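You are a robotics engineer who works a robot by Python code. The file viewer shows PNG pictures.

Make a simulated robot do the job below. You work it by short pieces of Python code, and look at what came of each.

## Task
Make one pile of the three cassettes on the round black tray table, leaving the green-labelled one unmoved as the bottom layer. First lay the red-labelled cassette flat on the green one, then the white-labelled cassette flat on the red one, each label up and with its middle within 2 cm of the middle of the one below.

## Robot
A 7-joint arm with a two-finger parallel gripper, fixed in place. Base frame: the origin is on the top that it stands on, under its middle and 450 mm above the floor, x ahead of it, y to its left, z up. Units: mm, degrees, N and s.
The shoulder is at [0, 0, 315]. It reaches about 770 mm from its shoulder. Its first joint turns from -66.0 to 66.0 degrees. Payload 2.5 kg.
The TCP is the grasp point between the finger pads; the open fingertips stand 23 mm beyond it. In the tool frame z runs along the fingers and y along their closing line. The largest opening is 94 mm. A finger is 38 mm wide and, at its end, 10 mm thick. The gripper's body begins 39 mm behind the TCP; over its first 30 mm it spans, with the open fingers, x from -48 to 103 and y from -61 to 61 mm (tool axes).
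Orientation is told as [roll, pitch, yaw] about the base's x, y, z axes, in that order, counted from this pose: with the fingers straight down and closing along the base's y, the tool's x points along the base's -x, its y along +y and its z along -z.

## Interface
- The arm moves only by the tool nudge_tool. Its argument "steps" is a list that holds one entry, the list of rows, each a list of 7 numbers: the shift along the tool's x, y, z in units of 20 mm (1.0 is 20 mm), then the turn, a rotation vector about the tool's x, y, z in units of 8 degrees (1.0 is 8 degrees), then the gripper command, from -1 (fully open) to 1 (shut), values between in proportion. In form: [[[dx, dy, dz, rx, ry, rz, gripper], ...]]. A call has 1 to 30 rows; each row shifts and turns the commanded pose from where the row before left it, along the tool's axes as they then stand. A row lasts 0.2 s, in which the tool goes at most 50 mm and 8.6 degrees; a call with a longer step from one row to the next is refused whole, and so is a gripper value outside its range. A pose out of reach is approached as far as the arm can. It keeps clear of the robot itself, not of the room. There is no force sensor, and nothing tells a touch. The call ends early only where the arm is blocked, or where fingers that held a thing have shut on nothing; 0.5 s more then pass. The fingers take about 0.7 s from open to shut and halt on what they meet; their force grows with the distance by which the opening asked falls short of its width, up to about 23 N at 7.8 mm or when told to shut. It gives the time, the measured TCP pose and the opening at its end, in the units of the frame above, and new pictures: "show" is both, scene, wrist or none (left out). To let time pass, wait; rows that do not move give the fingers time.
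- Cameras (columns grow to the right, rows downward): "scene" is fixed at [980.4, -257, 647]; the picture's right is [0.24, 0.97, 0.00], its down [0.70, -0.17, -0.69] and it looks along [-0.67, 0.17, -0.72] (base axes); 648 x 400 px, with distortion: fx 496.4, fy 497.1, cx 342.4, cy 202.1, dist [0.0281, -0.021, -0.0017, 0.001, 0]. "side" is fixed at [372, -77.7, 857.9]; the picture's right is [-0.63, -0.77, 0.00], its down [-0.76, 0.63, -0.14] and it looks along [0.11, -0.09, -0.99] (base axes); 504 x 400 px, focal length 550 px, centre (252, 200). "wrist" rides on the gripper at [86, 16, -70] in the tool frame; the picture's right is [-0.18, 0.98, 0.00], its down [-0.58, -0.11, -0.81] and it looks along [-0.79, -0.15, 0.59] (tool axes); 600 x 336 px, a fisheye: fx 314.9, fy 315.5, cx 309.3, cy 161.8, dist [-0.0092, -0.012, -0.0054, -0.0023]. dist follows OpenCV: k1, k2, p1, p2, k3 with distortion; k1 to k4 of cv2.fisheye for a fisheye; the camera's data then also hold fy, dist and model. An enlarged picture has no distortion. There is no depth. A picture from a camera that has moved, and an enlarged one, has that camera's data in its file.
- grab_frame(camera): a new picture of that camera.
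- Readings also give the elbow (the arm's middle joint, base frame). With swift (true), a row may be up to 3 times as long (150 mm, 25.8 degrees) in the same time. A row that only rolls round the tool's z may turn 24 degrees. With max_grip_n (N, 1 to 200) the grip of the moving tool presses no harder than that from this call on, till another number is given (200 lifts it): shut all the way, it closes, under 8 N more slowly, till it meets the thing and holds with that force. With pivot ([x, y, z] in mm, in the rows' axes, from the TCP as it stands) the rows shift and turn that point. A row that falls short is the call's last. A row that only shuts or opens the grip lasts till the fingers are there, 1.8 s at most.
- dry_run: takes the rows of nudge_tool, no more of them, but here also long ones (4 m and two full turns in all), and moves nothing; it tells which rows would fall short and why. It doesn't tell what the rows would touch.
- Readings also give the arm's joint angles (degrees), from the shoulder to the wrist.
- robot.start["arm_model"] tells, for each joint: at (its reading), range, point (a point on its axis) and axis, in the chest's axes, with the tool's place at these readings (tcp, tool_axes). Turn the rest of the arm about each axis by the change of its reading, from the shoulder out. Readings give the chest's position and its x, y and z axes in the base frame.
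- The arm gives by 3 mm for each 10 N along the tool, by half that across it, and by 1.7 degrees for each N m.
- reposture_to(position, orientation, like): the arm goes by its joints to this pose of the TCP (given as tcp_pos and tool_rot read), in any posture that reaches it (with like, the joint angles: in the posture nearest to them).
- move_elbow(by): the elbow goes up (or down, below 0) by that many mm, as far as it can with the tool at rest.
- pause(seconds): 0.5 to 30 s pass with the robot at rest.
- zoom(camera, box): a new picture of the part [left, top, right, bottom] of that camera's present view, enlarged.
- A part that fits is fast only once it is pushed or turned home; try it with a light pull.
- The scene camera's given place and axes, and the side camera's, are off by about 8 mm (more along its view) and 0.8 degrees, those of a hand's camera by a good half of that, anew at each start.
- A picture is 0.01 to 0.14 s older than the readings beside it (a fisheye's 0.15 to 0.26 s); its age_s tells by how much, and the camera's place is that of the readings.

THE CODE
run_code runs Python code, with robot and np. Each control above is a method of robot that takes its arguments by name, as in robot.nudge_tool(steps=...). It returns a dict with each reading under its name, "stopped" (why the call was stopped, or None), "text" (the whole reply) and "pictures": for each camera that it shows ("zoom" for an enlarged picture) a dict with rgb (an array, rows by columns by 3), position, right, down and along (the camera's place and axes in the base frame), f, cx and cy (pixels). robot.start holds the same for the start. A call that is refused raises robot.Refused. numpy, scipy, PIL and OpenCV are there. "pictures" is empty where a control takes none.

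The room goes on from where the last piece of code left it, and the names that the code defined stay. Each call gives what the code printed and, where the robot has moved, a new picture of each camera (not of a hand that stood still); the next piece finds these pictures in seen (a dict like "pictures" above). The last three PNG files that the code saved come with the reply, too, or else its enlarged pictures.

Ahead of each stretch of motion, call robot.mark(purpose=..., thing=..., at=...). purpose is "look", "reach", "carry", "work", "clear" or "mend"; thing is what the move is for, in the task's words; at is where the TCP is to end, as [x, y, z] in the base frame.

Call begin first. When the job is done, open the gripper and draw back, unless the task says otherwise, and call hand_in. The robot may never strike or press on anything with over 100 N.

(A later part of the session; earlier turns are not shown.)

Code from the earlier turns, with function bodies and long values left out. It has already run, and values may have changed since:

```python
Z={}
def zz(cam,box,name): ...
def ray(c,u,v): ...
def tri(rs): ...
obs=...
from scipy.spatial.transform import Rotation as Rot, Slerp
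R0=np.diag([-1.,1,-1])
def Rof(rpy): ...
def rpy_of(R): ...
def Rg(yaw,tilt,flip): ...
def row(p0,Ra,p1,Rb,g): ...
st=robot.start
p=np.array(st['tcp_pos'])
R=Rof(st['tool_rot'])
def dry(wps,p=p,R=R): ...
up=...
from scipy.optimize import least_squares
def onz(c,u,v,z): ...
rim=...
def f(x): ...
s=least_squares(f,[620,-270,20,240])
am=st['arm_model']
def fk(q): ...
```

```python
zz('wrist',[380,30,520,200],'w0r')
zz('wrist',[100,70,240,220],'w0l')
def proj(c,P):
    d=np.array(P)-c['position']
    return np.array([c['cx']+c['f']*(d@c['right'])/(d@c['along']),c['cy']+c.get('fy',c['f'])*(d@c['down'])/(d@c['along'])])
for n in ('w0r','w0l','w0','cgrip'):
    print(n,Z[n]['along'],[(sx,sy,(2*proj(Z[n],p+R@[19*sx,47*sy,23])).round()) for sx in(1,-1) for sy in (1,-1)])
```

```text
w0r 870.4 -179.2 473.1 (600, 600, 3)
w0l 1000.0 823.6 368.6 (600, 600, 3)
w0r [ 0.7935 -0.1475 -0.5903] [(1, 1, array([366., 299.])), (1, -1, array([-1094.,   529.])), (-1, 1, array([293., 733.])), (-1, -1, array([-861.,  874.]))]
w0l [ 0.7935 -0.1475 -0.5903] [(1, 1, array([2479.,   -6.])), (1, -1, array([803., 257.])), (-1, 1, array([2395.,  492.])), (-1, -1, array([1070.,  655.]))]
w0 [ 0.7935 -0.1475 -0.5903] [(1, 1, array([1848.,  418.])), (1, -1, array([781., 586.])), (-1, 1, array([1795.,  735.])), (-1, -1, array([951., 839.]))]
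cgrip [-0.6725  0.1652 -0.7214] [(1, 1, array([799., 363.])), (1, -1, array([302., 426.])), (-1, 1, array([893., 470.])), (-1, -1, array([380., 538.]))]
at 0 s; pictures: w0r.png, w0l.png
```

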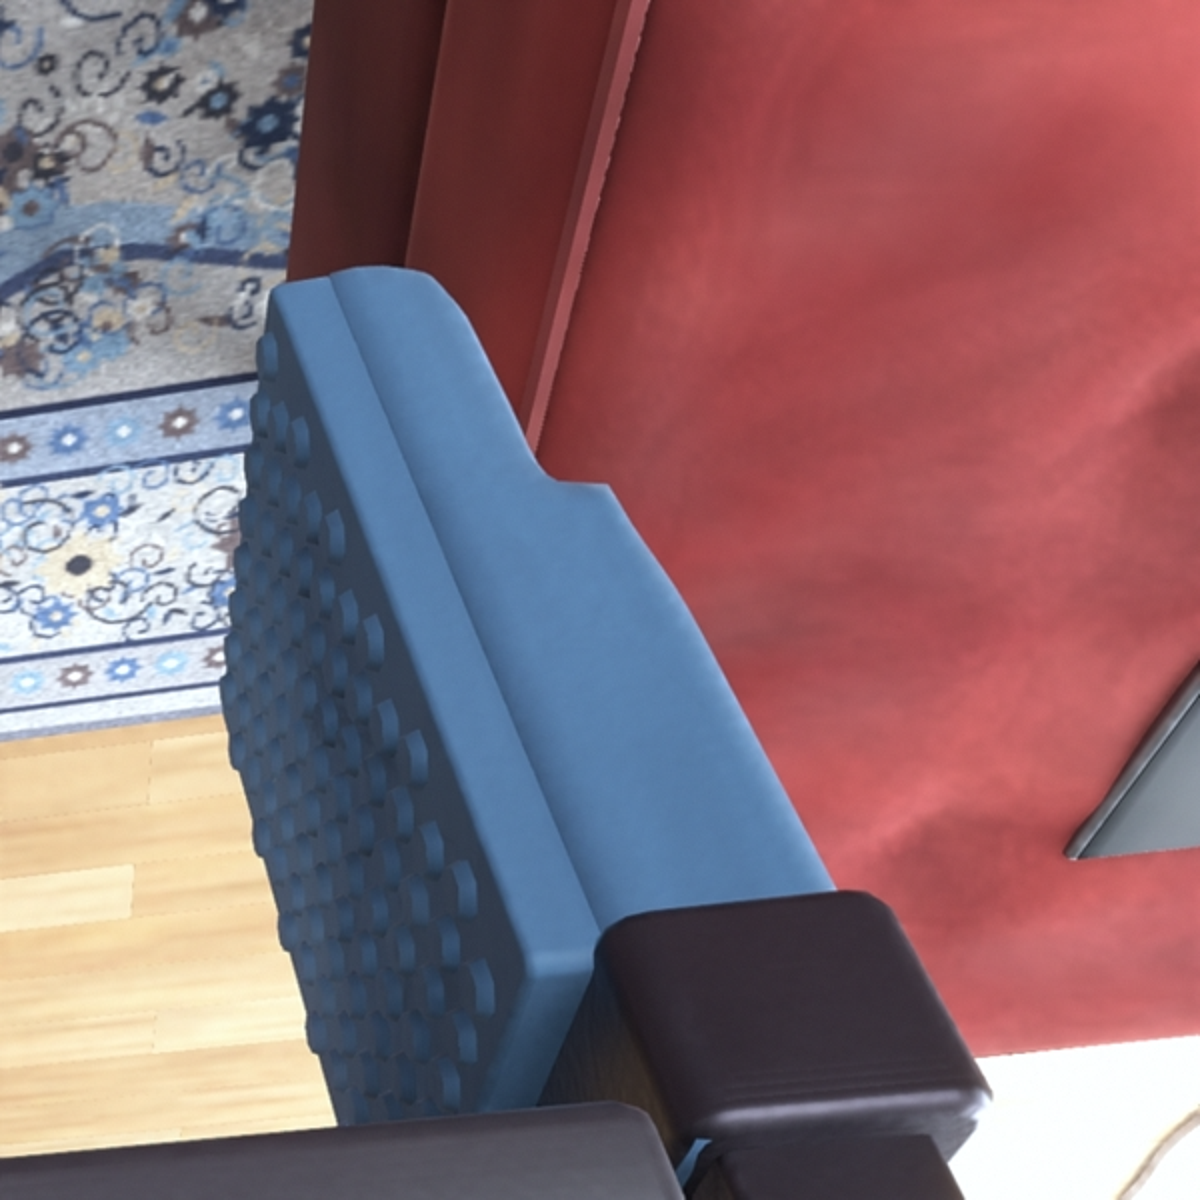

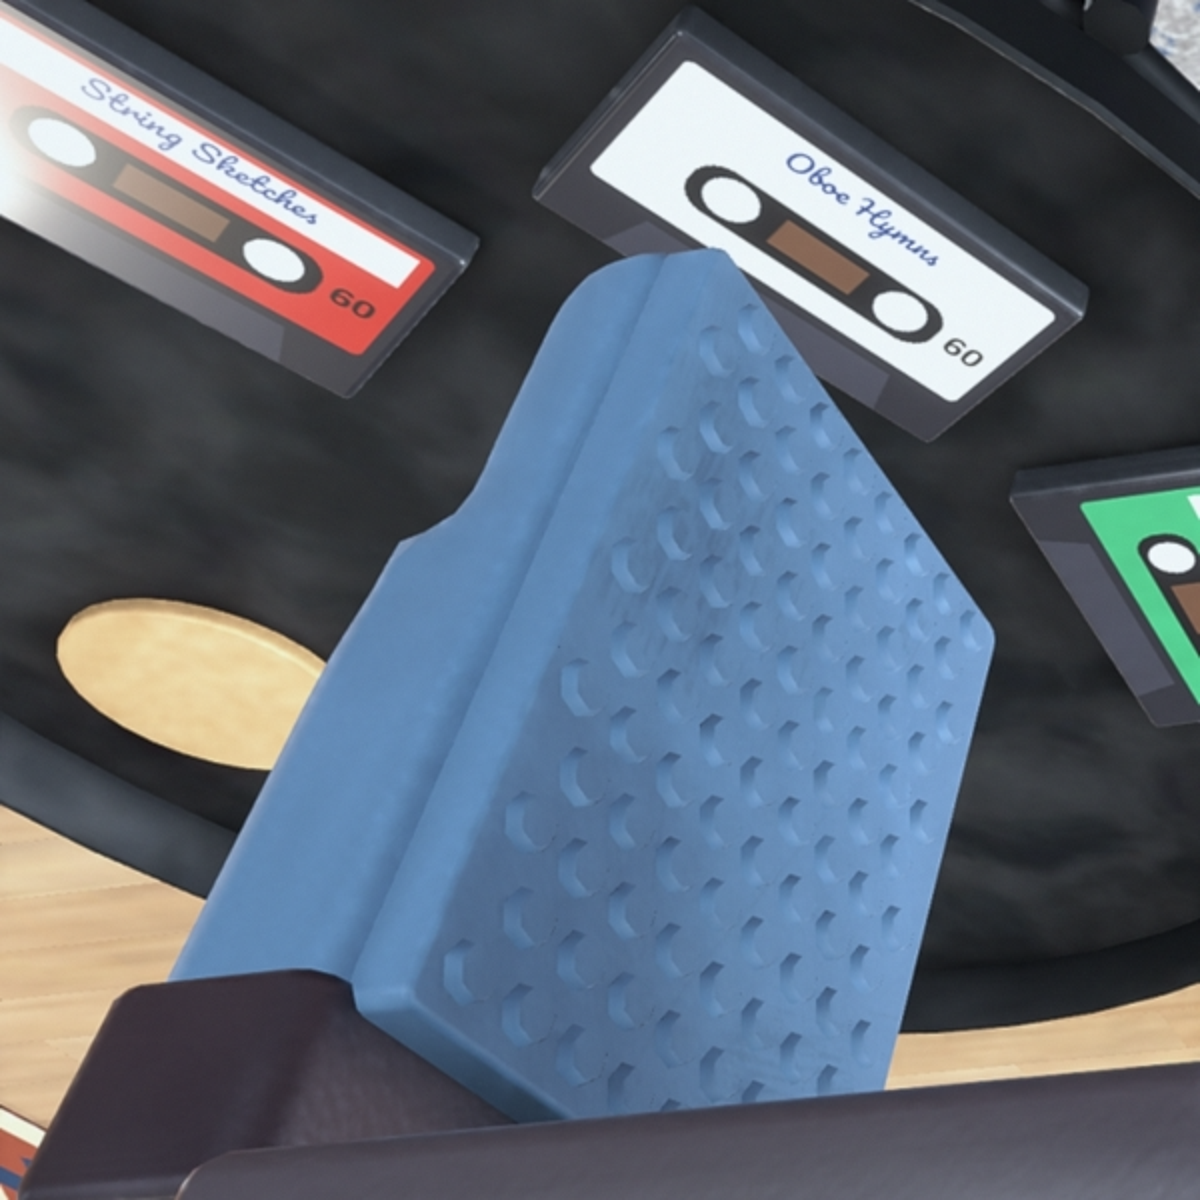

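```python
OB=[] # (img, cam, kind, id, u, v, sigma in 2x px)
POSE={}
for n in ('w0','w0r','w0l','cgrip'): POSE[n]=(p.copy(),R.copy(),93.9)
for k in 'gwr':
    for pre,cam in (('s','side'),('c','scene')):
        for i,(u,v) in enumerate(obs[pre+k]): OB.append((pre+k,cam,k,i,u,v,1.0 if i<2 else 3))
for k,i,u,v in [('r',0,309,511),('r',1,443,588),('w',0,735,548),('w',1,843,620),('g',0,1015,777),('g',1,1050,838)]:
    OB.append(('w0','wrist',k,i,u,v,1.2))
for k,i,u,v in [('r',2,238,397),('r',3,568,588),('r',4,493,677),('r',5,179,511),('w',2,699,443),('w',3,961,622),('w',4,862,704),('w',5,609,547),('g',2,1066,715),('g',3,1135,869),('g',4,1005,885),('g',5,913,738)]:
    OB.append(('w0','wrist',k,i,u,v,3))
OB+=[('w0l','wrist','f',(1,-1),724,247,5),('w0l','wrist','f',(-1,-1),997,635,5),('w0r','wrist','f',(1,1),273,285,5),('w0r','wrist','f',(-1,1),224,695,15),
('cgrip','scene','f',(1,1),780,391,3),('cgrip','scene','f',(-1,1),874,494,3),('cgrip','scene','f',(-1,-1),351,566,3)]
def campose(c,e):
    M=np.array([c['right'],c['down'],c['along']]).T
    M2=M@Rot.from_rotvec(np.radians(e[3:])).as_matrix()
    d=dict(c);d['position']=c['position']+M@e[:3];d['right'],d['down'],d['along']=M2.T
    return d
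CI={'scene':0,'side':6,'wrist':12};KI={'g':18,'w':21,'r':24}
def local(x,i):
    L,W,h,hy=x[28:32]
    return [(-h/2,hy),(h/2,hy),(-L/2,W/2),(L/2,W/2),(L/2,-W/2),(-L/2,-W/2)][i]
def point(x,img,k,i):
    if k=='f':
        pp,RR,g=POSE[img];return pp+RR@[x[32]*i[0],(g/2+x[33])*i[1],x[34]]
    a,b=local(x,i);cx,cy,t=x[KI[k]:KI[k]+3];t=np.radians(t)
    return np.array([cx+a*np.cos(t)-b*np.sin(t),cy+a*np.sin(t)+b*np.cos(t),x[27]])
def groups(): return sorted({tuple(np.round(v[0],1)) for v in POSE.values()})
def res(x):
    r=[];G=groups()
    for img,cam,k,i,u,v,s in OB:
        c=campose(Z[img],x[CI[cam]:CI[cam]+6]);P=point(x,img,k,i)
        if img in POSE and ((cam=='wrist')!=(k=='f')):
            j=35+6*G.index(tuple(np.round(POSE[img][0],1)));pp=POSE[img][0];Q=Rot.from_rotvec(np.radians(x[j+3:j+6])).as_matrix()
            P=pp+Q@(P-pp)+x[j:j+3] if k=='f' else pp+Q.T@(P-pp-x[j:j+3])
        r+=list((2*proj(c,P)-[u,v])/s)
    r+=list(x[:18]/np.array([4.5,4.5,7,.5,.5,.5]*2+[2.7,2.7,4,.3,.3,.3]))
    r+=[(x[28]-100.2)/2,(x[29]-63.7)/2,(x[32]-19)/1,(x[33]-.4)/.5,(x[34]-23)/.5]
    r+=list(x[35:]/np.array([.5,.5,.5,.1,.1,.1]*len(G)))
    return np.array(r)
def BA():
    x0=np.r_[np.zeros(18),661,-105,0,531,-146,30,491,-277,30,-4,100,63.5,42,1.3,19,0,23,np.zeros(6*len(groups()))]
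    s=least_squares(res,x0);sd=np.sqrt(np.diag(np.linalg.inv(s.jac.T@s.jac)));x=s.x
    np.set_printoptions(suppress=True,precision=2,linewidth=150)
    for n,j in CI.items():print(n,x[j:j+6])
    for n,j in KI.items():print(n,x[j:j+3],sd[j:j+3])
    print('z',x[27],sd[27],'dims',x[28:35],'cost',2*s.cost,len(s.fun)-len(x),'max',abs(s.fun).max());print(x[35:])
    return x,s
X,S=BA()
# thickness from vertical edges
for img,k,i,(u,v) in [('cr','r',4,(664,709)),('cw','w',4,(711,721)),('cg','g',4,(558,754))]:
    c=campose(Z[img],X[0:6]);P=point(X,img,k,i)
    print(img,least_squares(lambda t:2*proj(c,P-[0,0,t[0]])-[u,v],[10]).x)
```

```text
scene [ 1.85 -0.91  3.46  0.31  0.2  -0.03]
side [-2.57  0.89 -4.68 -0.15 -0.26  0.35]
wrist [ 5.09  2.15 -2.18  0.23  0.04  0.14]
g [661.05 -99.94   0.05] [1.96 1.5  0.22]
w [ 531.01 -139.97   30.02] [1.48 1.46 0.22]
r [ 491.12 -269.92   30.05] [1.59 2.03 0.22]
z 4.700957577790025 1.945999081258082 dims [98.94 62.86 41.67  1.23 18.65  0.76 23.1 ] cost 50.00915141625791 110 max 1.883995632335555
[ 0.01 -0.06 -0.02  0.01  0.03  0.01]
cr [10.37]
cw [9.9]
cg [10.26]
at 0 s; pictures: none, as the robot has not moved
```

```python
TILT=35;OFF=5
def udir(t): return np.array([np.cos(np.radians(t)),np.sin(np.radians(t)),0])
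def ease(n,a=0.3):
    t=(np.arange(n)+.5)/n;v=np.minimum(1,np.minimum(t,1-t)/a);v=np.sin(v*np.pi/2)
    return np.cumsum(v)/v.sum()
cur=[p.copy(),R.copy()]
def mkrows(poses,gs):
    rows=[];a,A=cur
    if np.isscalar(gs): gs=[gs]*len(poses)
    for (q,Q),g in zip(poses,gs):
        rows.append([float(v) for v in row(a,A,q,Q,g)]);a,A=q,Q
    r=np.array(rows);print('rows',len(r),'max mm',(np.linalg.norm(r[:,:3],axis=1)*20).max().round(1),'deg',(np.linalg.norm(r[:,3:6],axis=1)*8).max().round(1))
    return rows
def line(q,Q,n,a=0.3,fr=None):
    p0,Ra=fr or cur;sl=Slerp([0,1],Rot.from_matrix([Ra,Q]))
    return [(p0+(np.array(q)-p0)*s,sl(min(s,1)).as_matrix()) for s in ease(n,a)]
def go(poses,gs,**kw):
    global last
    rows=mkrows(poses,gs);d=robot.dry_run(steps=[rows])
    assert d['text'].startswith('every'),d['text']
    last=robot.nudge_tool(steps=[rows],**kw);print(last['text'])
    cur[0],cur[1]=np.array(poses[-1][0]),poses[-1][1]
    print('aim',cur[0],rpy_of(cur[1]),'err',np.array(last['tcp_pos'])-cur[0],np.degrees(Rot.from_matrix(Rof(last['tool_rot'])@cur[1].T).as_rotvec()))
    return last
def meas(): return np.array(last['tcp_pos']),Rof(last['tool_rot']),last['finger_gap']
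q=np.array([X[24],X[25],80])-OFF*udir(X[26])
robot.mark(purpose='reach',thing='red-labelled cassette',at=[float(q[0]),float(q[1]),25.0])
go(line(q,Rg(X[26],TILT,1),25,0.25),[-1]*12+[-0.82]*13)
```

```text
rows 25 max mm 20.7 deg 7.4
time_s: 5.5
tcp_pos: [487.7, -272.4, 77.8]
tool_rot: [-0.1, 35.2, -150.2]
finger_gap: 86.1
joint angles: [31.6, 66.6, -12.2, 69.7, 64.5, 48.5, 68.0]
elbow: [240.8, -156.6, 410.1]
joints allow a turn about the tool's z of: [100.0, -280.0]
chest position: [-1.2, -0.4, 314.1]
chest axes: [[1.0, 0.0, 0.0], [0.0, 1.0, 0.0], [0.0, 0.0, 1.0]]
aim [ 486.79 -272.42   80.  ] [   0.     35.   -149.95] err [ 0.91  0.02 -2.2 ] [ 0.17 -0.13 -0.19]
at 6 s; pictures: scene, wrist, side
```

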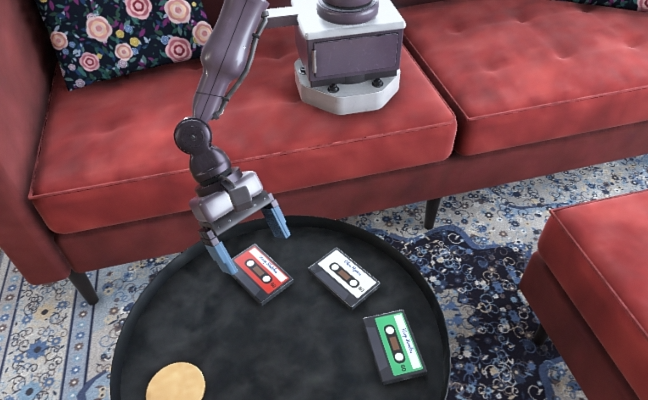

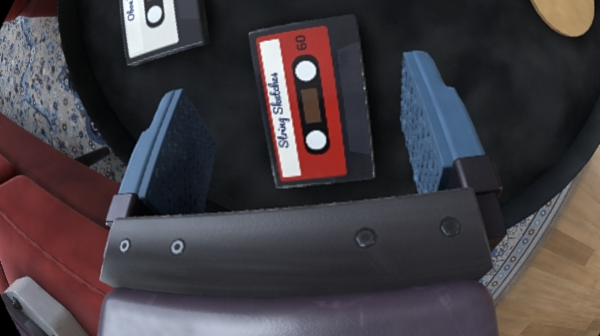

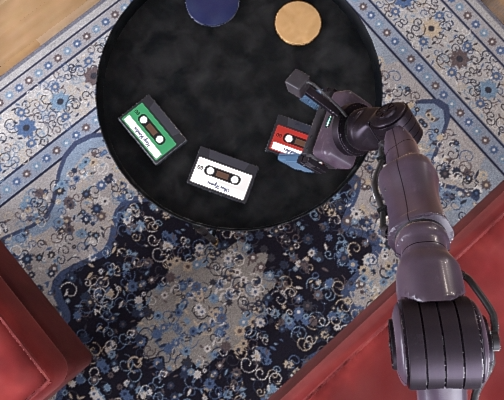

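```python
zz('wrist',[210,0,410,200],'w1')
zz('scene',[185,205,315,285],'c1')
zz('side',[250,90,363,180],'s1')
for n in ('w1','c1','s1'): POSE[n]=meas()
def pred(n,cam,ks):
    c=campose(Z[n],X[CI[cam]:CI[cam]+6])
    for k in ks:
        print(n,k,[(i,tuple((2*proj(c,point(X,n,k,i))).round().astype(int).tolist())) for i in (range(6) if k!='f' else [(1,1),(1,-1),(-1,1),(-1,-1)])])
pred('w1','wrist','r');pred('c1','scene','f');pred('s1','side','f')
print(Z['w1']['position'], meas()[0]+meas()[1]@[86,16,-70])
```

```text
w1 821.9 297.6 490.6 (600, 600, 3)
c1 2470.0 783.2 -14.4 (398, 648, 3)
s1 2442.2 9.8 488.9 (400, 504, 3)
w1 r [(0, (618, 845)), (1, (558, 466)), (2, (410, 1103)), (3, (228, 227)), (4, (837, 110)), (5, (932, 1047))]
c1 f [((1, 1), (524, 662)), ((1, -1), (1001, 336)), ((-1, 1), (426, 628)), ((-1, -1), (889, 316))]
s1 f [((1, 1), (443, 81)), ((1, -1), (265, 558)), ((-1, 1), (600, 181)), ((-1, -1), (428, 648))]
[ 520.5 -272.6  184. ] [ 521.69 -271.51  184.55]
at 6 s; pictures: w1.png, c1.png, s1.png
```

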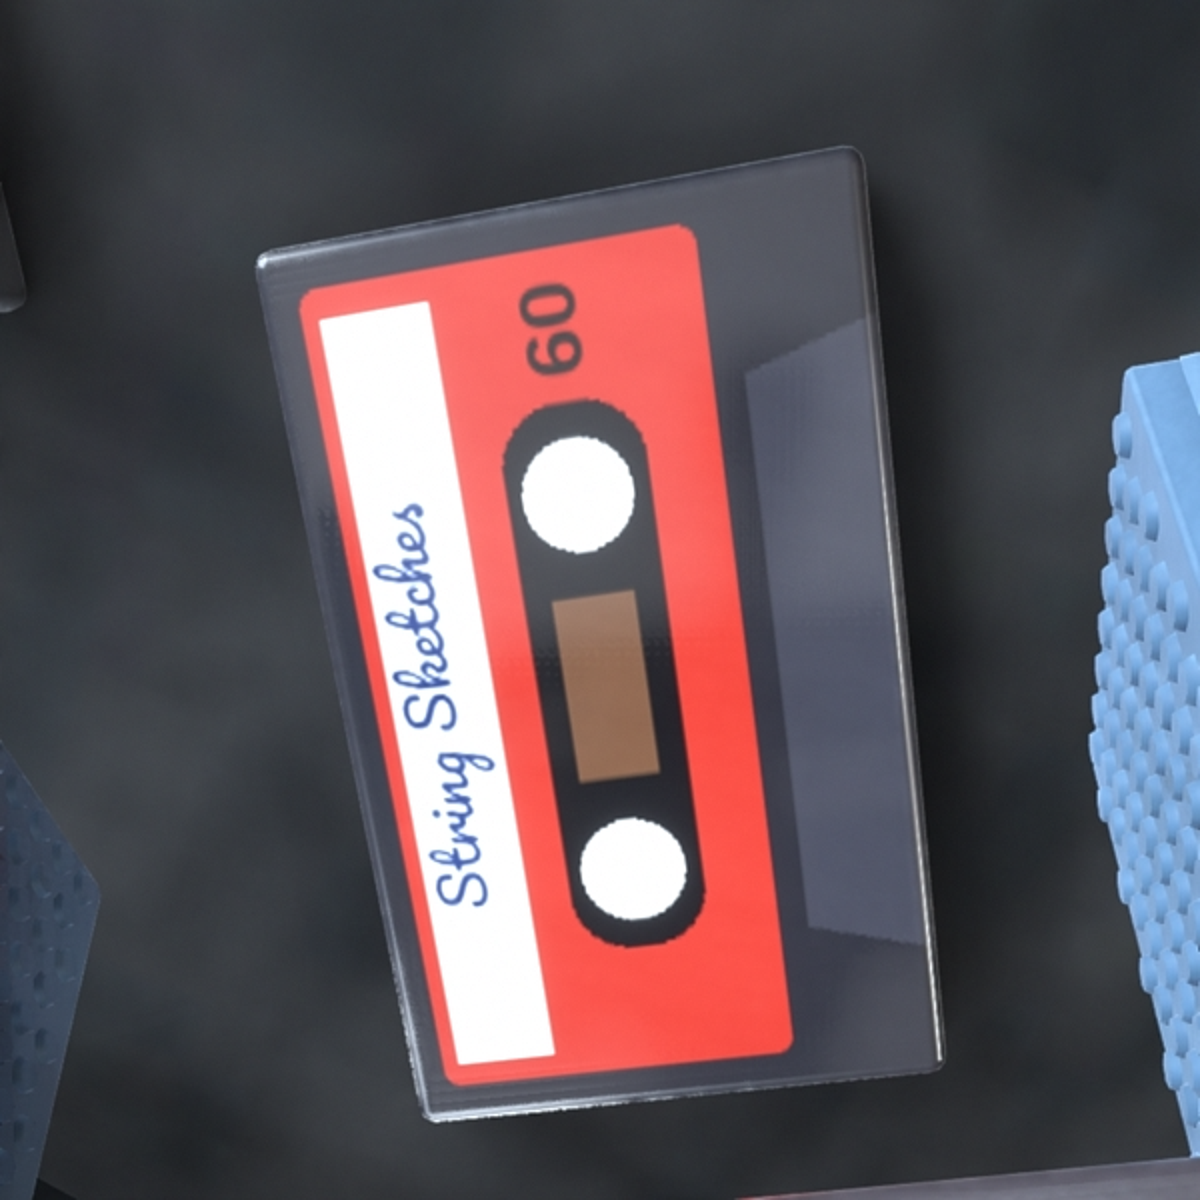

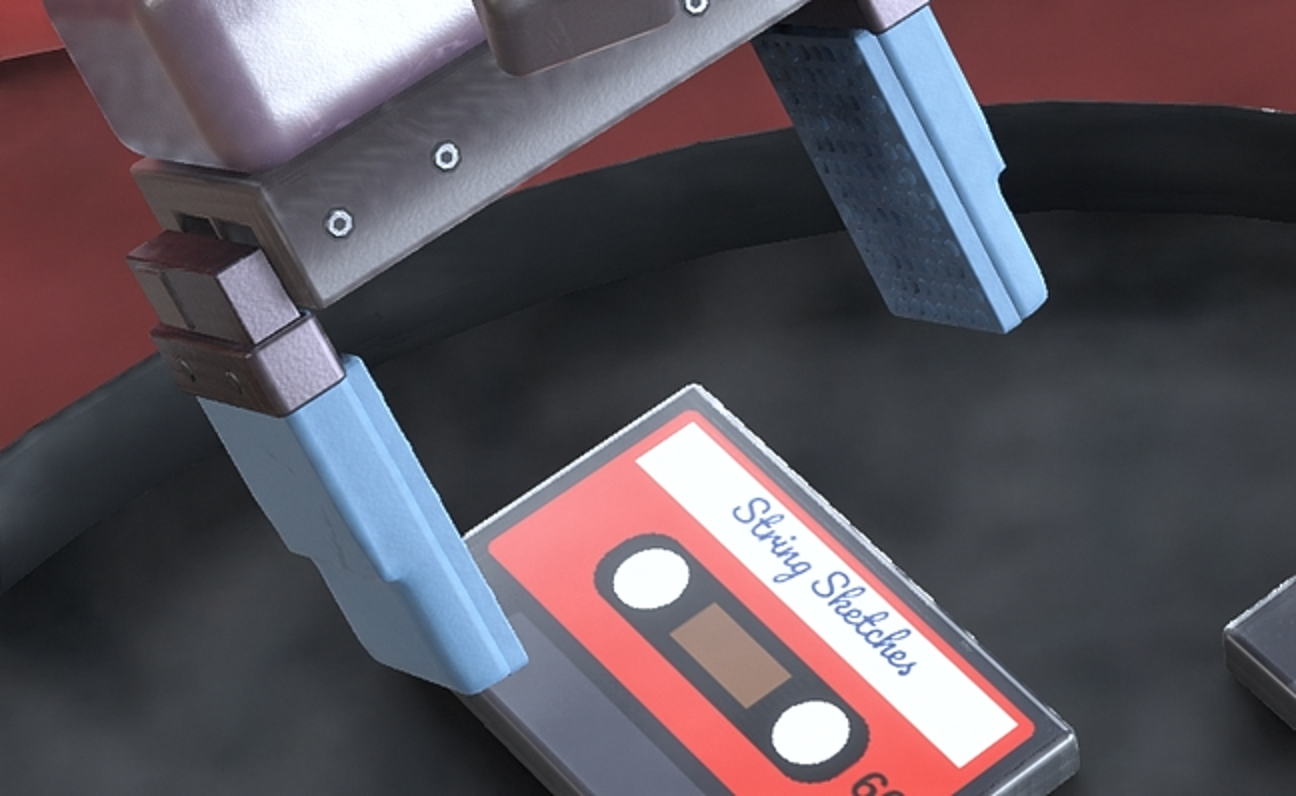

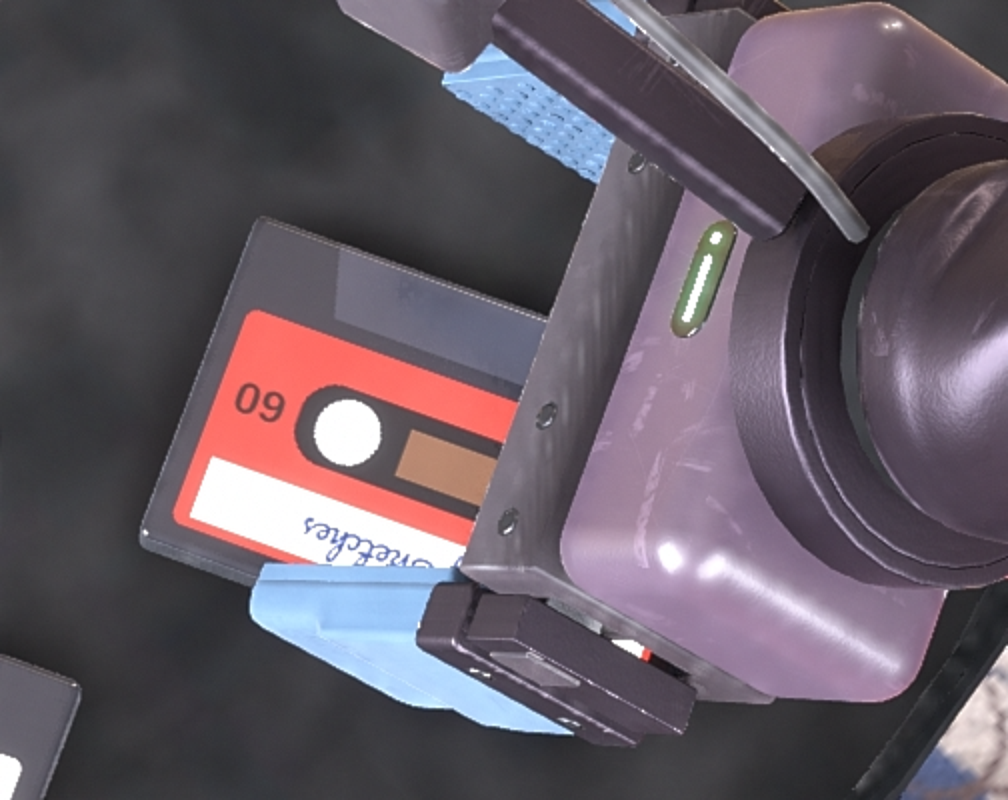

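```python
for n in ('w0','w1'):
    pp,RR,_=POSE[n];print(RR.T@(Z[n]['position']-pp),RR.T@Z[n]['along']*100,RR.T@Z[n]['right']*100)
for i,u,v,s in [(0,633,868,1.5),(1,578,494,1.5),(2,424,1119,6),(3,256,254,6),(4,858,145,6),(5,942,1068,6)]: OB.append(('w1','wrist','r',i,u,v,s))
OB+=[('w1','wrist','f',(1,1),1125,368,5),('w1','wrist','f',(-1,-1),102,888,5),
('c1','scene','f',(1,1),528,662,3),('c1','scene','f',(1,-1),1005,335,3),('c1','scene','f',(-1,-1),892,315,3),
('s1','side','f',(1,1),442,83,3),('s1','side','f',(1,-1),263,564,3)]
X,S=BA()
print([(o[0],o[2],o[3],r.round(1)) for o,r in zip(OB,S.fun[:2*len(OB)].reshape(-1,2)) if abs(r).max()>1.5])
for img,k,i,(u,v) in [('cr','r',4,(664,709)),('cw','w',4,(711,721)),('cg','g',4,(558,754))]:
    c=campose(Z[img],X[0:6]);P=point(X,img,k,i)
    print(img,least_squares(lambda t:2*proj(c,P-[0,0,t[0]])-[u,v],[10]).x)
zz('wrist',[100,0,230,90],'w1w');POSE['w1w']=meas();pred('w1w','wrist','w')
```

```text
[ 86.72  15.68 -68.78] [-79.45 -14.65  58.92] [-18.3   98.31  -0.22]
[ 84.39  16.35 -70.46] [-79.38 -14.66  59.01] [-18.3   98.31  -0.21]
scene [ 3.1  -1.77  1.72  0.23  0.05  0.05]
side [-5.98 -1.87 -8.03 -0.35  0.04  0.34]
wrist [ 4.88  1.49 -2.75  0.4   0.   -0.08]
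g [ 660.95 -100.58    0.06] [0.59 0.65 0.17]
w [ 530.48 -140.81   30.03] [0.5  0.48 0.18]
r [ 490.32 -271.42   30.02] [0.55 0.52 0.16]
z 3.429536835738872 0.7902662015899016 dims [99.31 63.07 41.82  1.25 18.75  0.87 23.13] cost 160.13317359426853 136 max 4.756854799976463
[-0.05 -0.08 -0.07  0.09 -0.1  -0.04 -0.   -0.01  0.01  0.14 -0.09  0.03]
[('w0', 'r', 1, array([ 0.6, -1.6])), ('w0l', 'f', (1, -1), array([1.8, 2.7])), ('w0l', 'f', (-1, -1), array([1.5, 2.4])), ('w0r', 'f', (1, 1), array([1.3, 4.3])), ('w0r', 'f', (-1, 1), array([0.3, 2.1])), ('w1', 'f', (1, 1), array([-0.5, -4.8])), ('w1', 'f', (-1, -1), array([-1.8, -2.7])), ('c1', 'f', (1, 1), array([ 1.5, -0.1])), ('c1', 'f', (-1, -1), array([ 1.7, -0.1])), ('s1', 'f', (1, 1), array([-2., -0.])), ('s1', 'f', (1, -1), array([-1.6, -1.5]))]
cr [10.34]
cw [9.93]
cg [10.36]
w1w 931.3 844.1 736.1 (600, 600, 3)
w1w w [(0, (585, 425)), (1, (425, -115)), (2, (409, 804)), (3, (-16, -439)), (4, (661, -650)), (5, (995, 694))]
at 6 s; pictures: w1w.png
```

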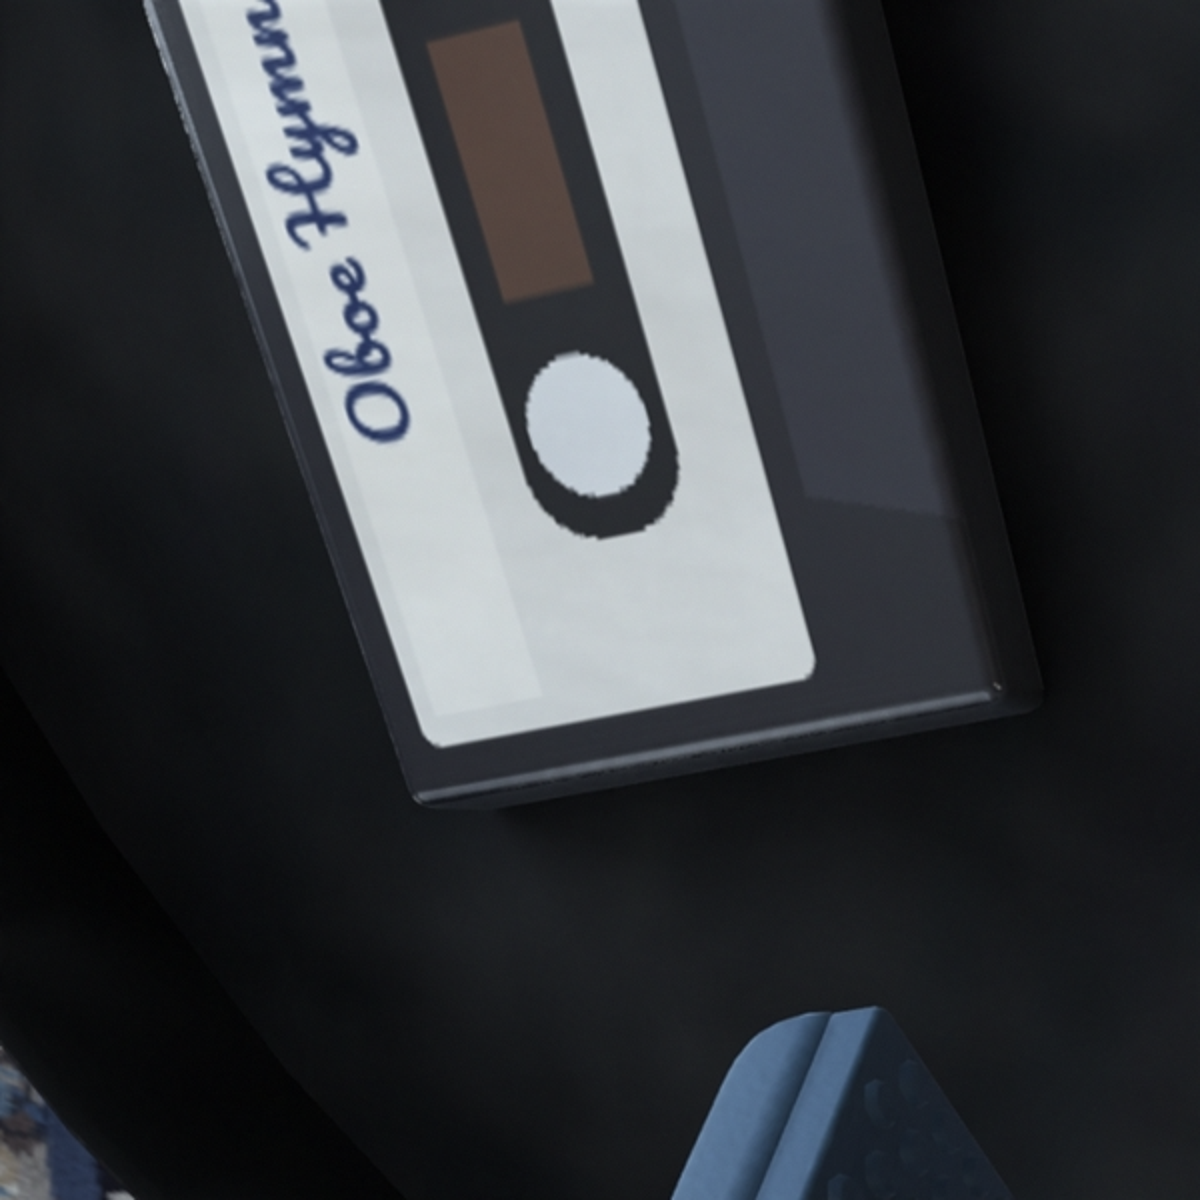

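```python
CAMT=np.array([86,16,-70.])
def tie(names,wn):
    pp,RR,g=POSE[wn];pc=Z[wn]['position']-RR@CAMT;pm=(pp+pc)/2;print('reading',pp,'by camera',pc)
    for n in names:
        POSE[n]=(pm,RR,g)
        if n[0]=='w': Z[n]=dict(Z[n]);Z[n]['position']=pm+RR@CAMT
tie(['w0','w0r','w0l','cgrip'],'w0');tie(['w1','w1w','c1','s1'],'w1')
OB.append(('w1w','wrist','w',0,588,425,2))
X,S=BA()
print([(o[0],o[2],o[3],r.round(1)) for o,r in zip(OB,S.fun[:2*len(OB)].reshape(-1,2)) if abs(r).max()>1.5])
print(fk(last['joint angles'])[0],fk(st['joint angles'])[0])
```

```text
reading [359.9  75.6 284.8] by camera [359.18  75.28 283.58]
reading [ 487.7 -272.4   77.8] by camera [ 486.51 -273.49   77.25]
scene [ 0.54 -1.57  2.71  0.25  0.23  0.1 ]
side [-2.56 -0.05 -5.72 -0.19 -0.2   0.48]
wrist [ 4.98  0.95 -2.62  0.19 -0.07  0.06]
g [ 661.15 -101.34   -0.08] [0.59 0.64 0.17]
w [ 530.87 -141.15   29.9 ] [0.49 0.48 0.17]
r [ 490.55 -271.21   29.87] [0.55 0.52 0.16]
z 4.358847955808542 0.7598858653479111 dims [99.06 62.91 41.71  1.24 18.66  0.92 23.05] cost 57.493232637950676 138 max 1.8434863060025006
[ 0.08 -0.03 -0.09  0.06  0.   -0.04 -0.08 -0.01  0.05  0.03  0.    0.09]
[('cr', 'r', 4, array([-1.1, -1.5])), ('w0', 'g', 2, array([-1.7,  1.3]))]
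[ 487.02 -272.36   77.39] [359.59  75.26 284.68]
at 6 s; pictures: none, as the robot has not moved
```

```python
robot.mark(purpose='reach',thing='red-labelled cassette',at=[486.2,-273.7,24.7])
go(line(cur[0]+[-0.9,-0.9,-52.8],cur[1],7,0.45),-0.82)
zz('wrist',[180,0,440,220],'w2')
zz('scene',[195,235,325,315],'c2')
for n in ('w2','c2'): POSE[n]=meas()
tie(['w2','c2'],'w2');print(fk(last['joint angles'])[0])
pred('w2','wrist','r');pred('c2','scene','f')
```

```text
rows 7 max mm 11.1 deg 0.0
time_s: 7.2
tcp_pos: [485.3, -273.1, 25.3]
tool_rot: [0.0, 35.2, -150.1]
finger_gap: 86.1
joint angles: [33.1, 74.2, -10.2, 65.0, 66.0, 46.0, 65.0]
elbow: [244.3, -168.4, 372.8]
joints allow a turn about the tool's z of: [110.0, -280.0]
chest position: [-1.2, -0.4, 314.1]
chest axes: [[1.0, 0.0, 0.0], [0.0, 1.0, 0.0], [0.0, 0.0, 1.0]]
aim [ 485.89 -273.32   27.2 ] [   0.     35.   -149.95] err [-0.59  0.22 -1.9 ] [ 0.1  -0.17 -0.15]
w2 612.7 297.9 425.3 (600, 600, 3)
c2 2472.7 733.9 -163.7 (398, 648, 3)
reading [ 485.3 -273.1   25.3] by camera [ 486.48 -273.75   26.73]
[ 486.04 -272.9    25.68]
w2 r [(0, (586, 872)), (1, (525, 496)), (2, (384, 1112)), (3, (183, 248)), (4, (817, 124)), (5, (897, 1071))]
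c2 f [((1, 1), (476, 562)), ((1, -1), (927, 239)), ((-1, 1), (380, 522)), ((-1, -1), (820, 213))]
at 7 s; pictures: scene, wrist, side, w2.png, c2.png
```

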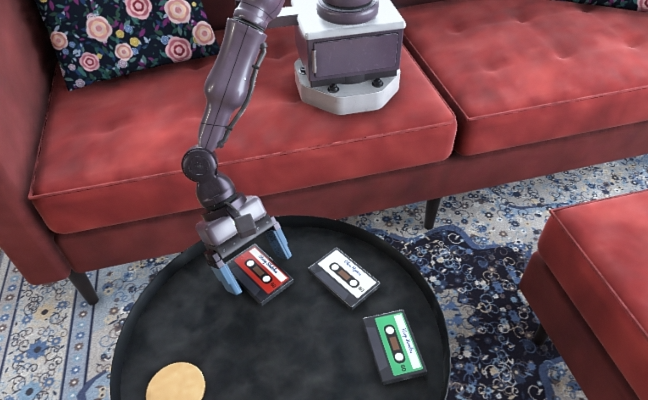

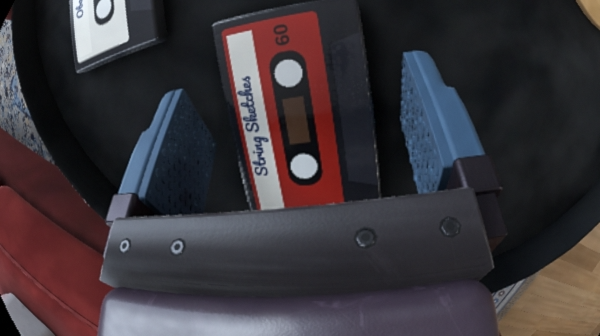

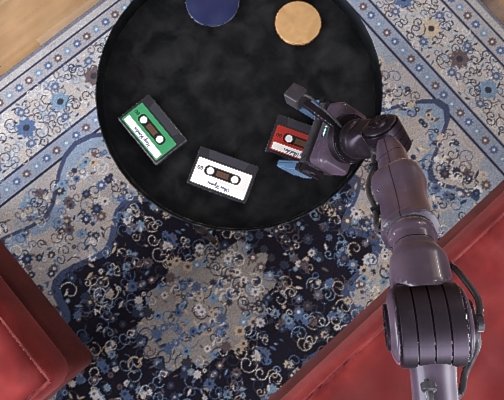

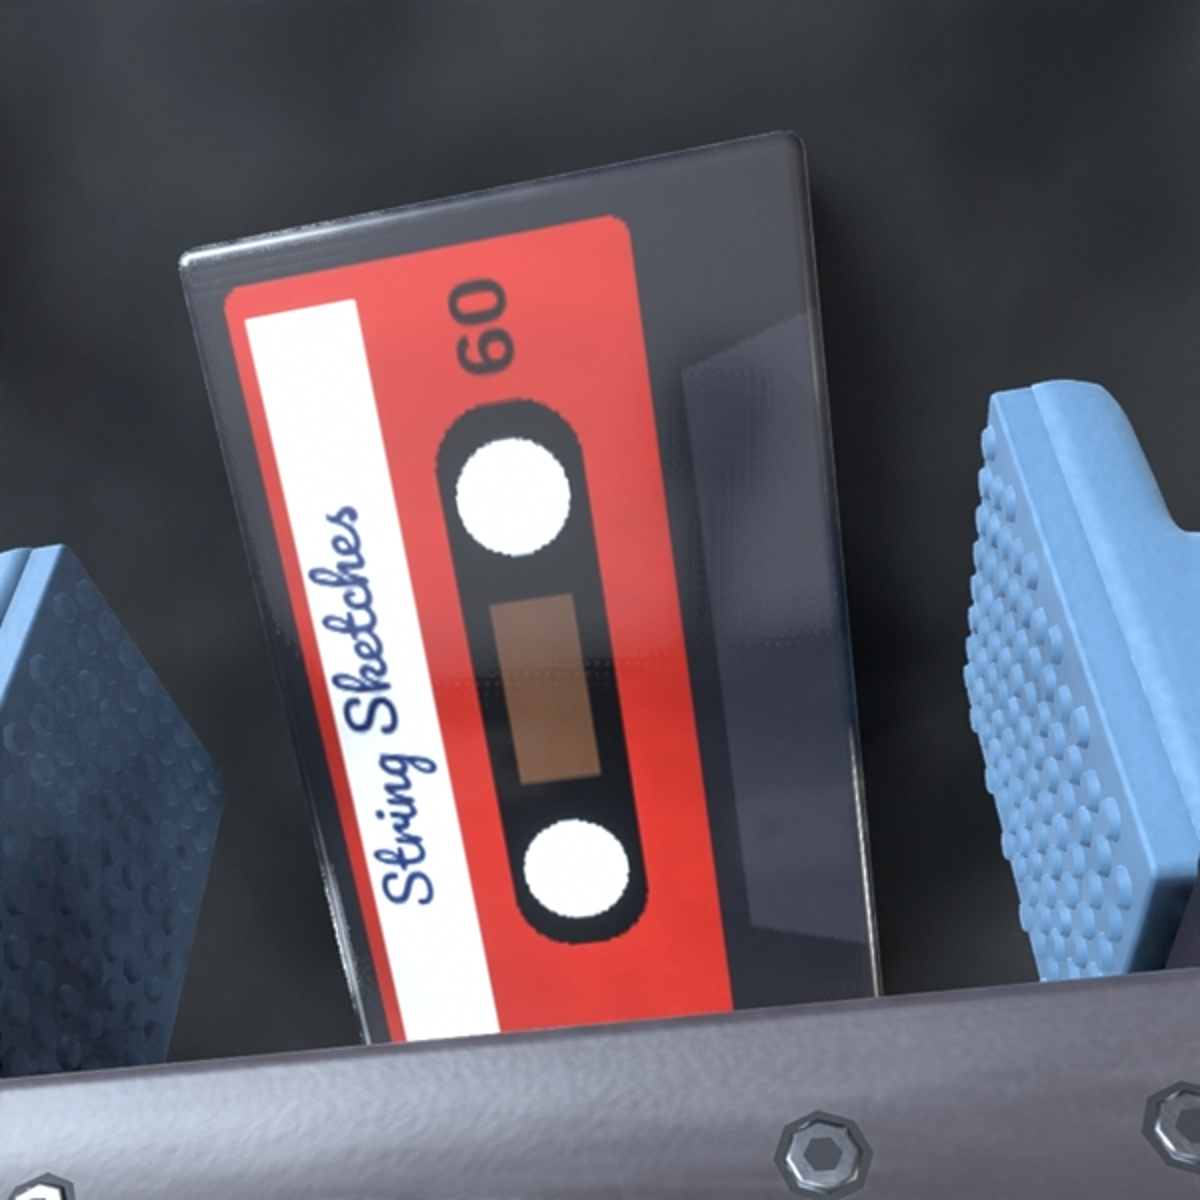

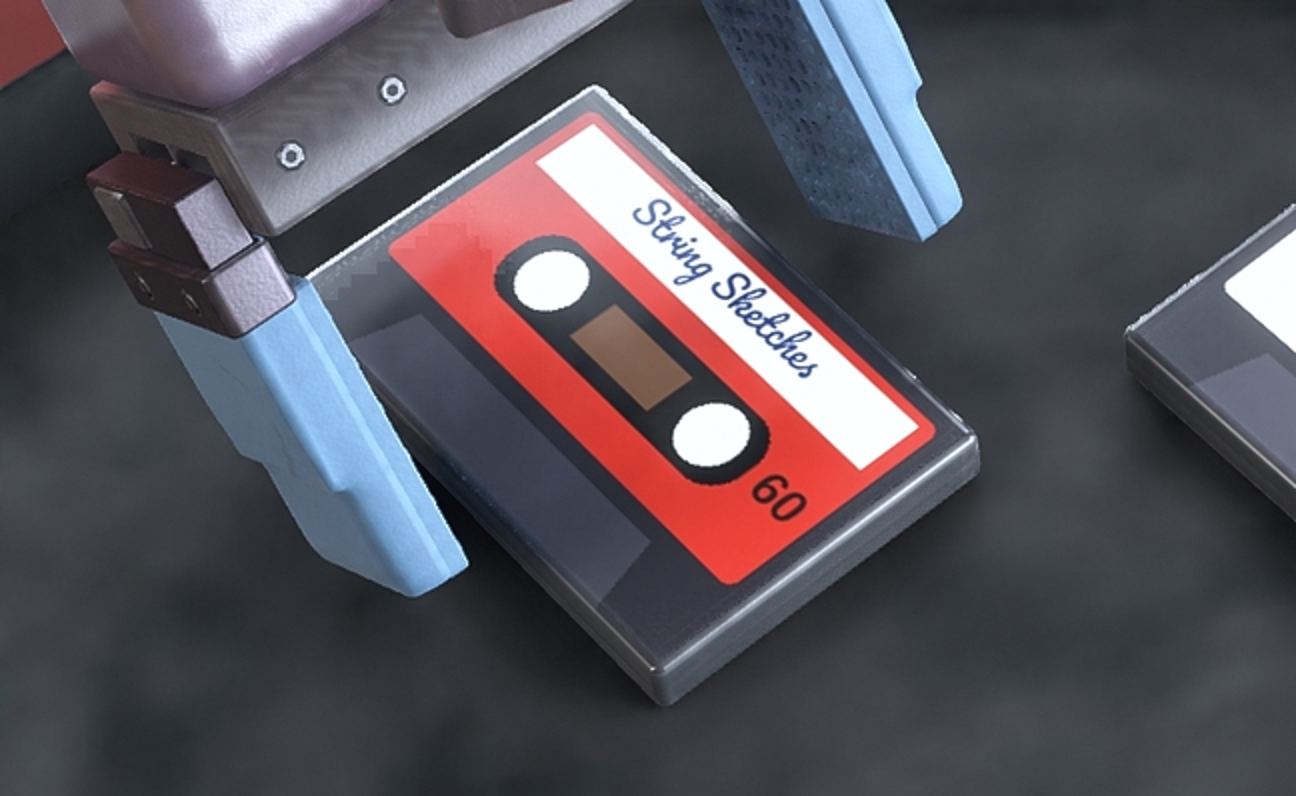

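```python
for i,u,v,s in [(0,576,868,1.5),(1,513,497,1.5),(3,179,253,6),(4,801,130,6)]: OB.append(('w2','wrist','r',i,u,v,s))
OB+=[('c2','scene','f',(1,1),469,565,3),('c2','scene','f',(1,-1),922,242,3),('c2','scene','f',(-1,-1),815,216,3),('w2','wrist','f',(1,1),991,393,4),('w2','wrist','f',(1,-1),62,543,4),('w2','wrist','f',(-1,-1),228,782,5)]
X,S=BA()
q=cur[0]+np.array([-0.4,0.8,-0.7])
go([(q,cur[1])]*4,1)
zz('wrist',[180,0,440,220],'w3');print(fk(last['joint angles'])[0])
```

```text
scene [ 1.02 -1.7   3.33  0.25  0.22  0.09]
side [-3.03  0.36 -5.35 -0.19 -0.18  0.47]
wrist [ 5.1   1.11 -2.77  0.22 -0.07  0.08]
g [ 660.82 -100.93   -0.07] [0.49 0.55 0.17]
w [ 530.61 -140.74   29.91] [0.4  0.39 0.17]
r [ 490.33 -270.79   29.9 ] [0.44 0.39 0.14]
z 4.213805316106427 0.6392752442421912 dims [98.99 62.87 41.66  1.25 18.71  0.96 23.04] cost 69.99433882367893 158 max 1.8881912467299395
[ 0.08  0.06 -0.16  0.07  0.02 -0.03  0.25 -0.6   0.31 -0.01 -0.   -0.02 -0.33  0.48 -0.18  0.05  0.01  0.1 ]
rows 4 max mm 1.1 deg 0.0
time_s: 8.1
tcp_pos: [484.9, -273.2, 25.0]
tool_rot: [-0.2, 35.2, -150.2]
finger_gap: 63.0
joint angles: [33.2, 74.3, -10.2, 64.9, 65.9, 46.2, 65.2]
elbow: [244.8, -167.1, 370.6]
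joints allow a turn about the tool's z of: [110.0, -280.0]
chest position: [-1.2, -0.4, 314.1]
chest axes: [[1.0, 0.0, 0.0], [0.0, 1.0, 0.0], [0.0, 0.0, 1.0]]
aim [ 485.49 -272.52   26.5 ] [   0.     35.   -149.95] err [-0.59 -0.68 -1.5 ] [ 0.24 -0.09 -0.14]
w3 612.7 297.9 425.3 (600, 600, 3)
[ 485.37 -273.18   25.18]
at 8 s; pictures: scene, wrist, side, w3.png
```

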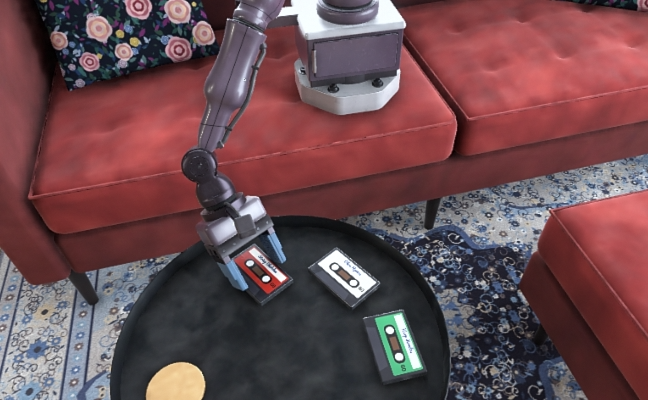

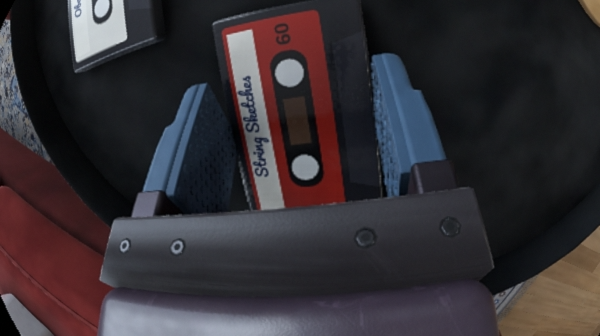

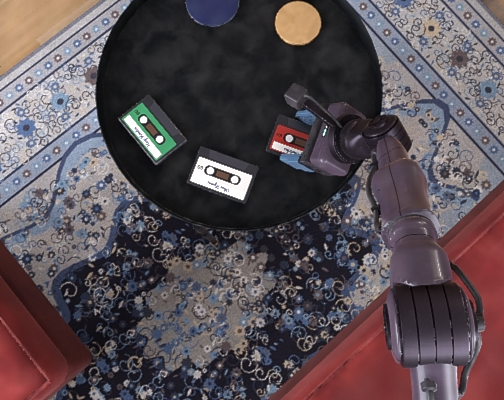

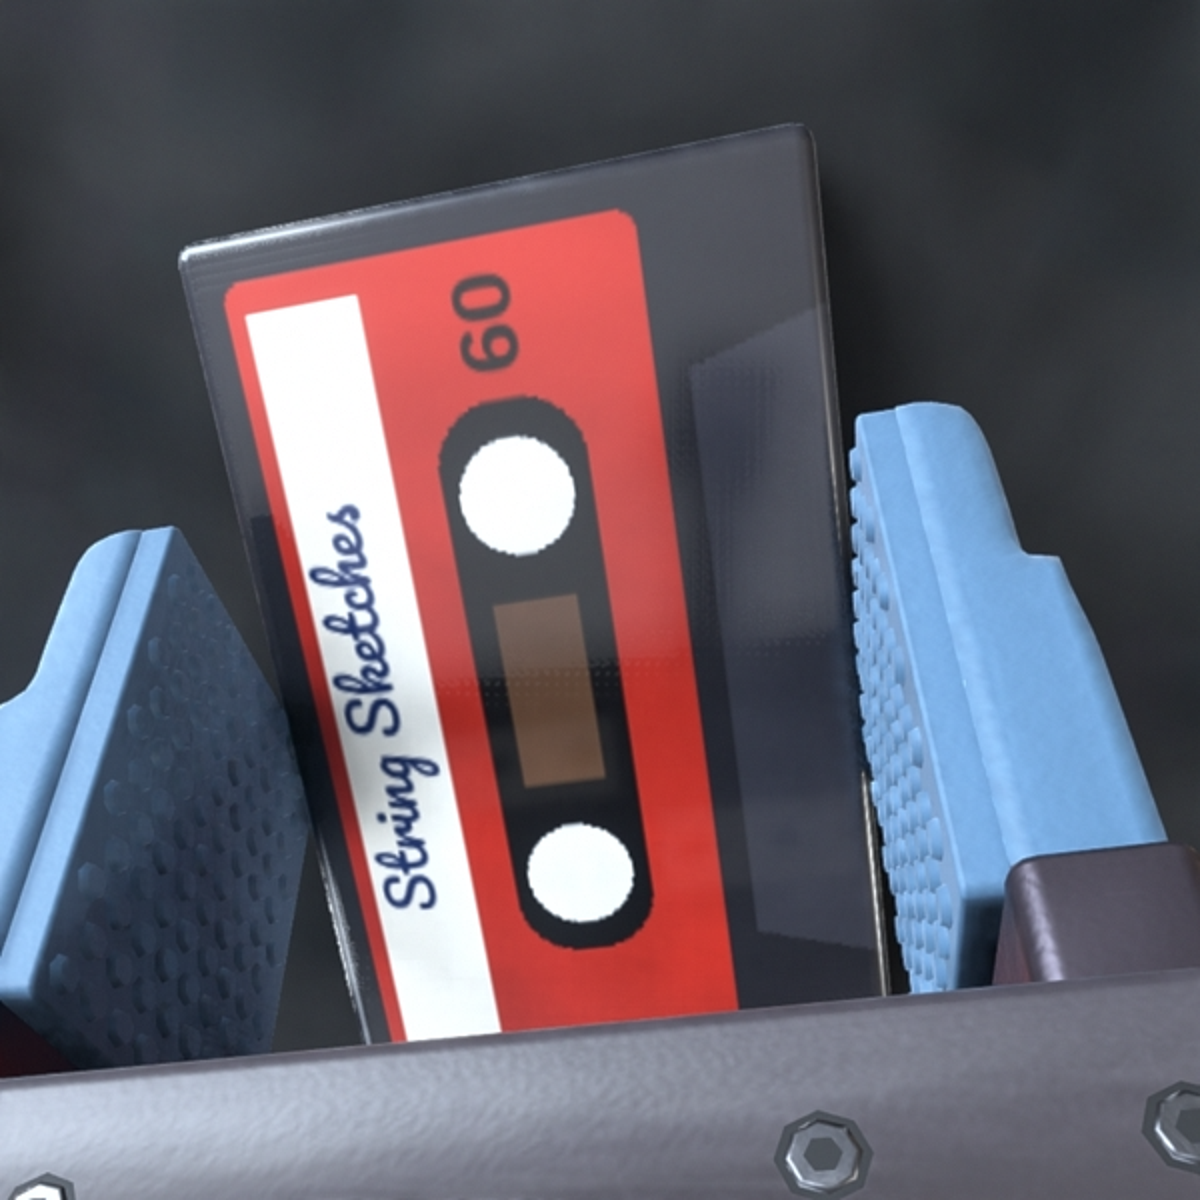

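```python
def arc(q,Q,n,h0,h1,a=0.3):
    p0,Ra=cur;q=np.array(q,float);sl=Slerp([0,1],Rot.from_matrix([Ra,Q]))
    t=np.linspace(0,1,400)[:,None]
    B=(1-t)**3*p0+3*(1-t)**2*t*(p0+[0,0,h0])+3*(1-t)*t**2*(q+[0,0,h1])+t**3*q
    w=(3*t**2-2*t**3)[:,0];L=np.r_[0,np.cumsum(np.linalg.norm(np.diff(B,axis=0),axis=1))];L/=L[-1]
    return [(np.array([np.interp(s,L,B[:,j]) for j in range(3)]),sl(min(1,np.interp(s,L,w))).as_matrix()) for s in ease(n,a)]
q=np.array([X[18]-5.5,X[19],61.0])
robot.mark(purpose='carry',thing='red-labelled cassette',at=[float(q[0]),float(q[1]),36.5])
go(arc(q,Rg(X[20]+0.15,TILT,1),18,80,35),1)
print(fk(last['joint angles'])[0])
zz('wrist',[180,0,440,220],'w4');zz('scene',[320,290,482,390],'c4');zz('side',[90,80,215,180],'s4')
```

```text
rows 18 max mm 19.5 deg 2.4
time_s: 12.2
tcp_pos: [655.8, -101.6, 61.4]
tool_rot: [-0.2, 34.9, 179.9]
finger_gap: 63.0
joint angles: [-0.3, 82.7, -29.7, 42.8, 60.5, 30.3, 138.4]
elbow: [301.5, -10.4, 327.9]
joints allow a turn about the tool's z of: [30.0, -360.0]
chest position: [-1.2, -0.4, 314.1]
chest axes: [[1.0, 0.0, 0.0], [0.0, 1.0, 0.0], [0.0, 0.0, 1.0]]
aim [ 655.32 -100.93   61.  ] [   0.     35.   -179.92] err [ 0.48 -0.67  0.4 ] [ 0.16  0.1  -0.07]
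[ 656.23 -101.11   61.44]
w4 612.7 297.9 425.3 (600, 600, 3)
c4 1980.7 91.2 -349.7 (398, 648, 3)
s4 2198.0 650.0 480.0 (400, 504, 3)
at 12 s; pictures: scene, wrist, side, w4.png, c4.png, s4.png
```

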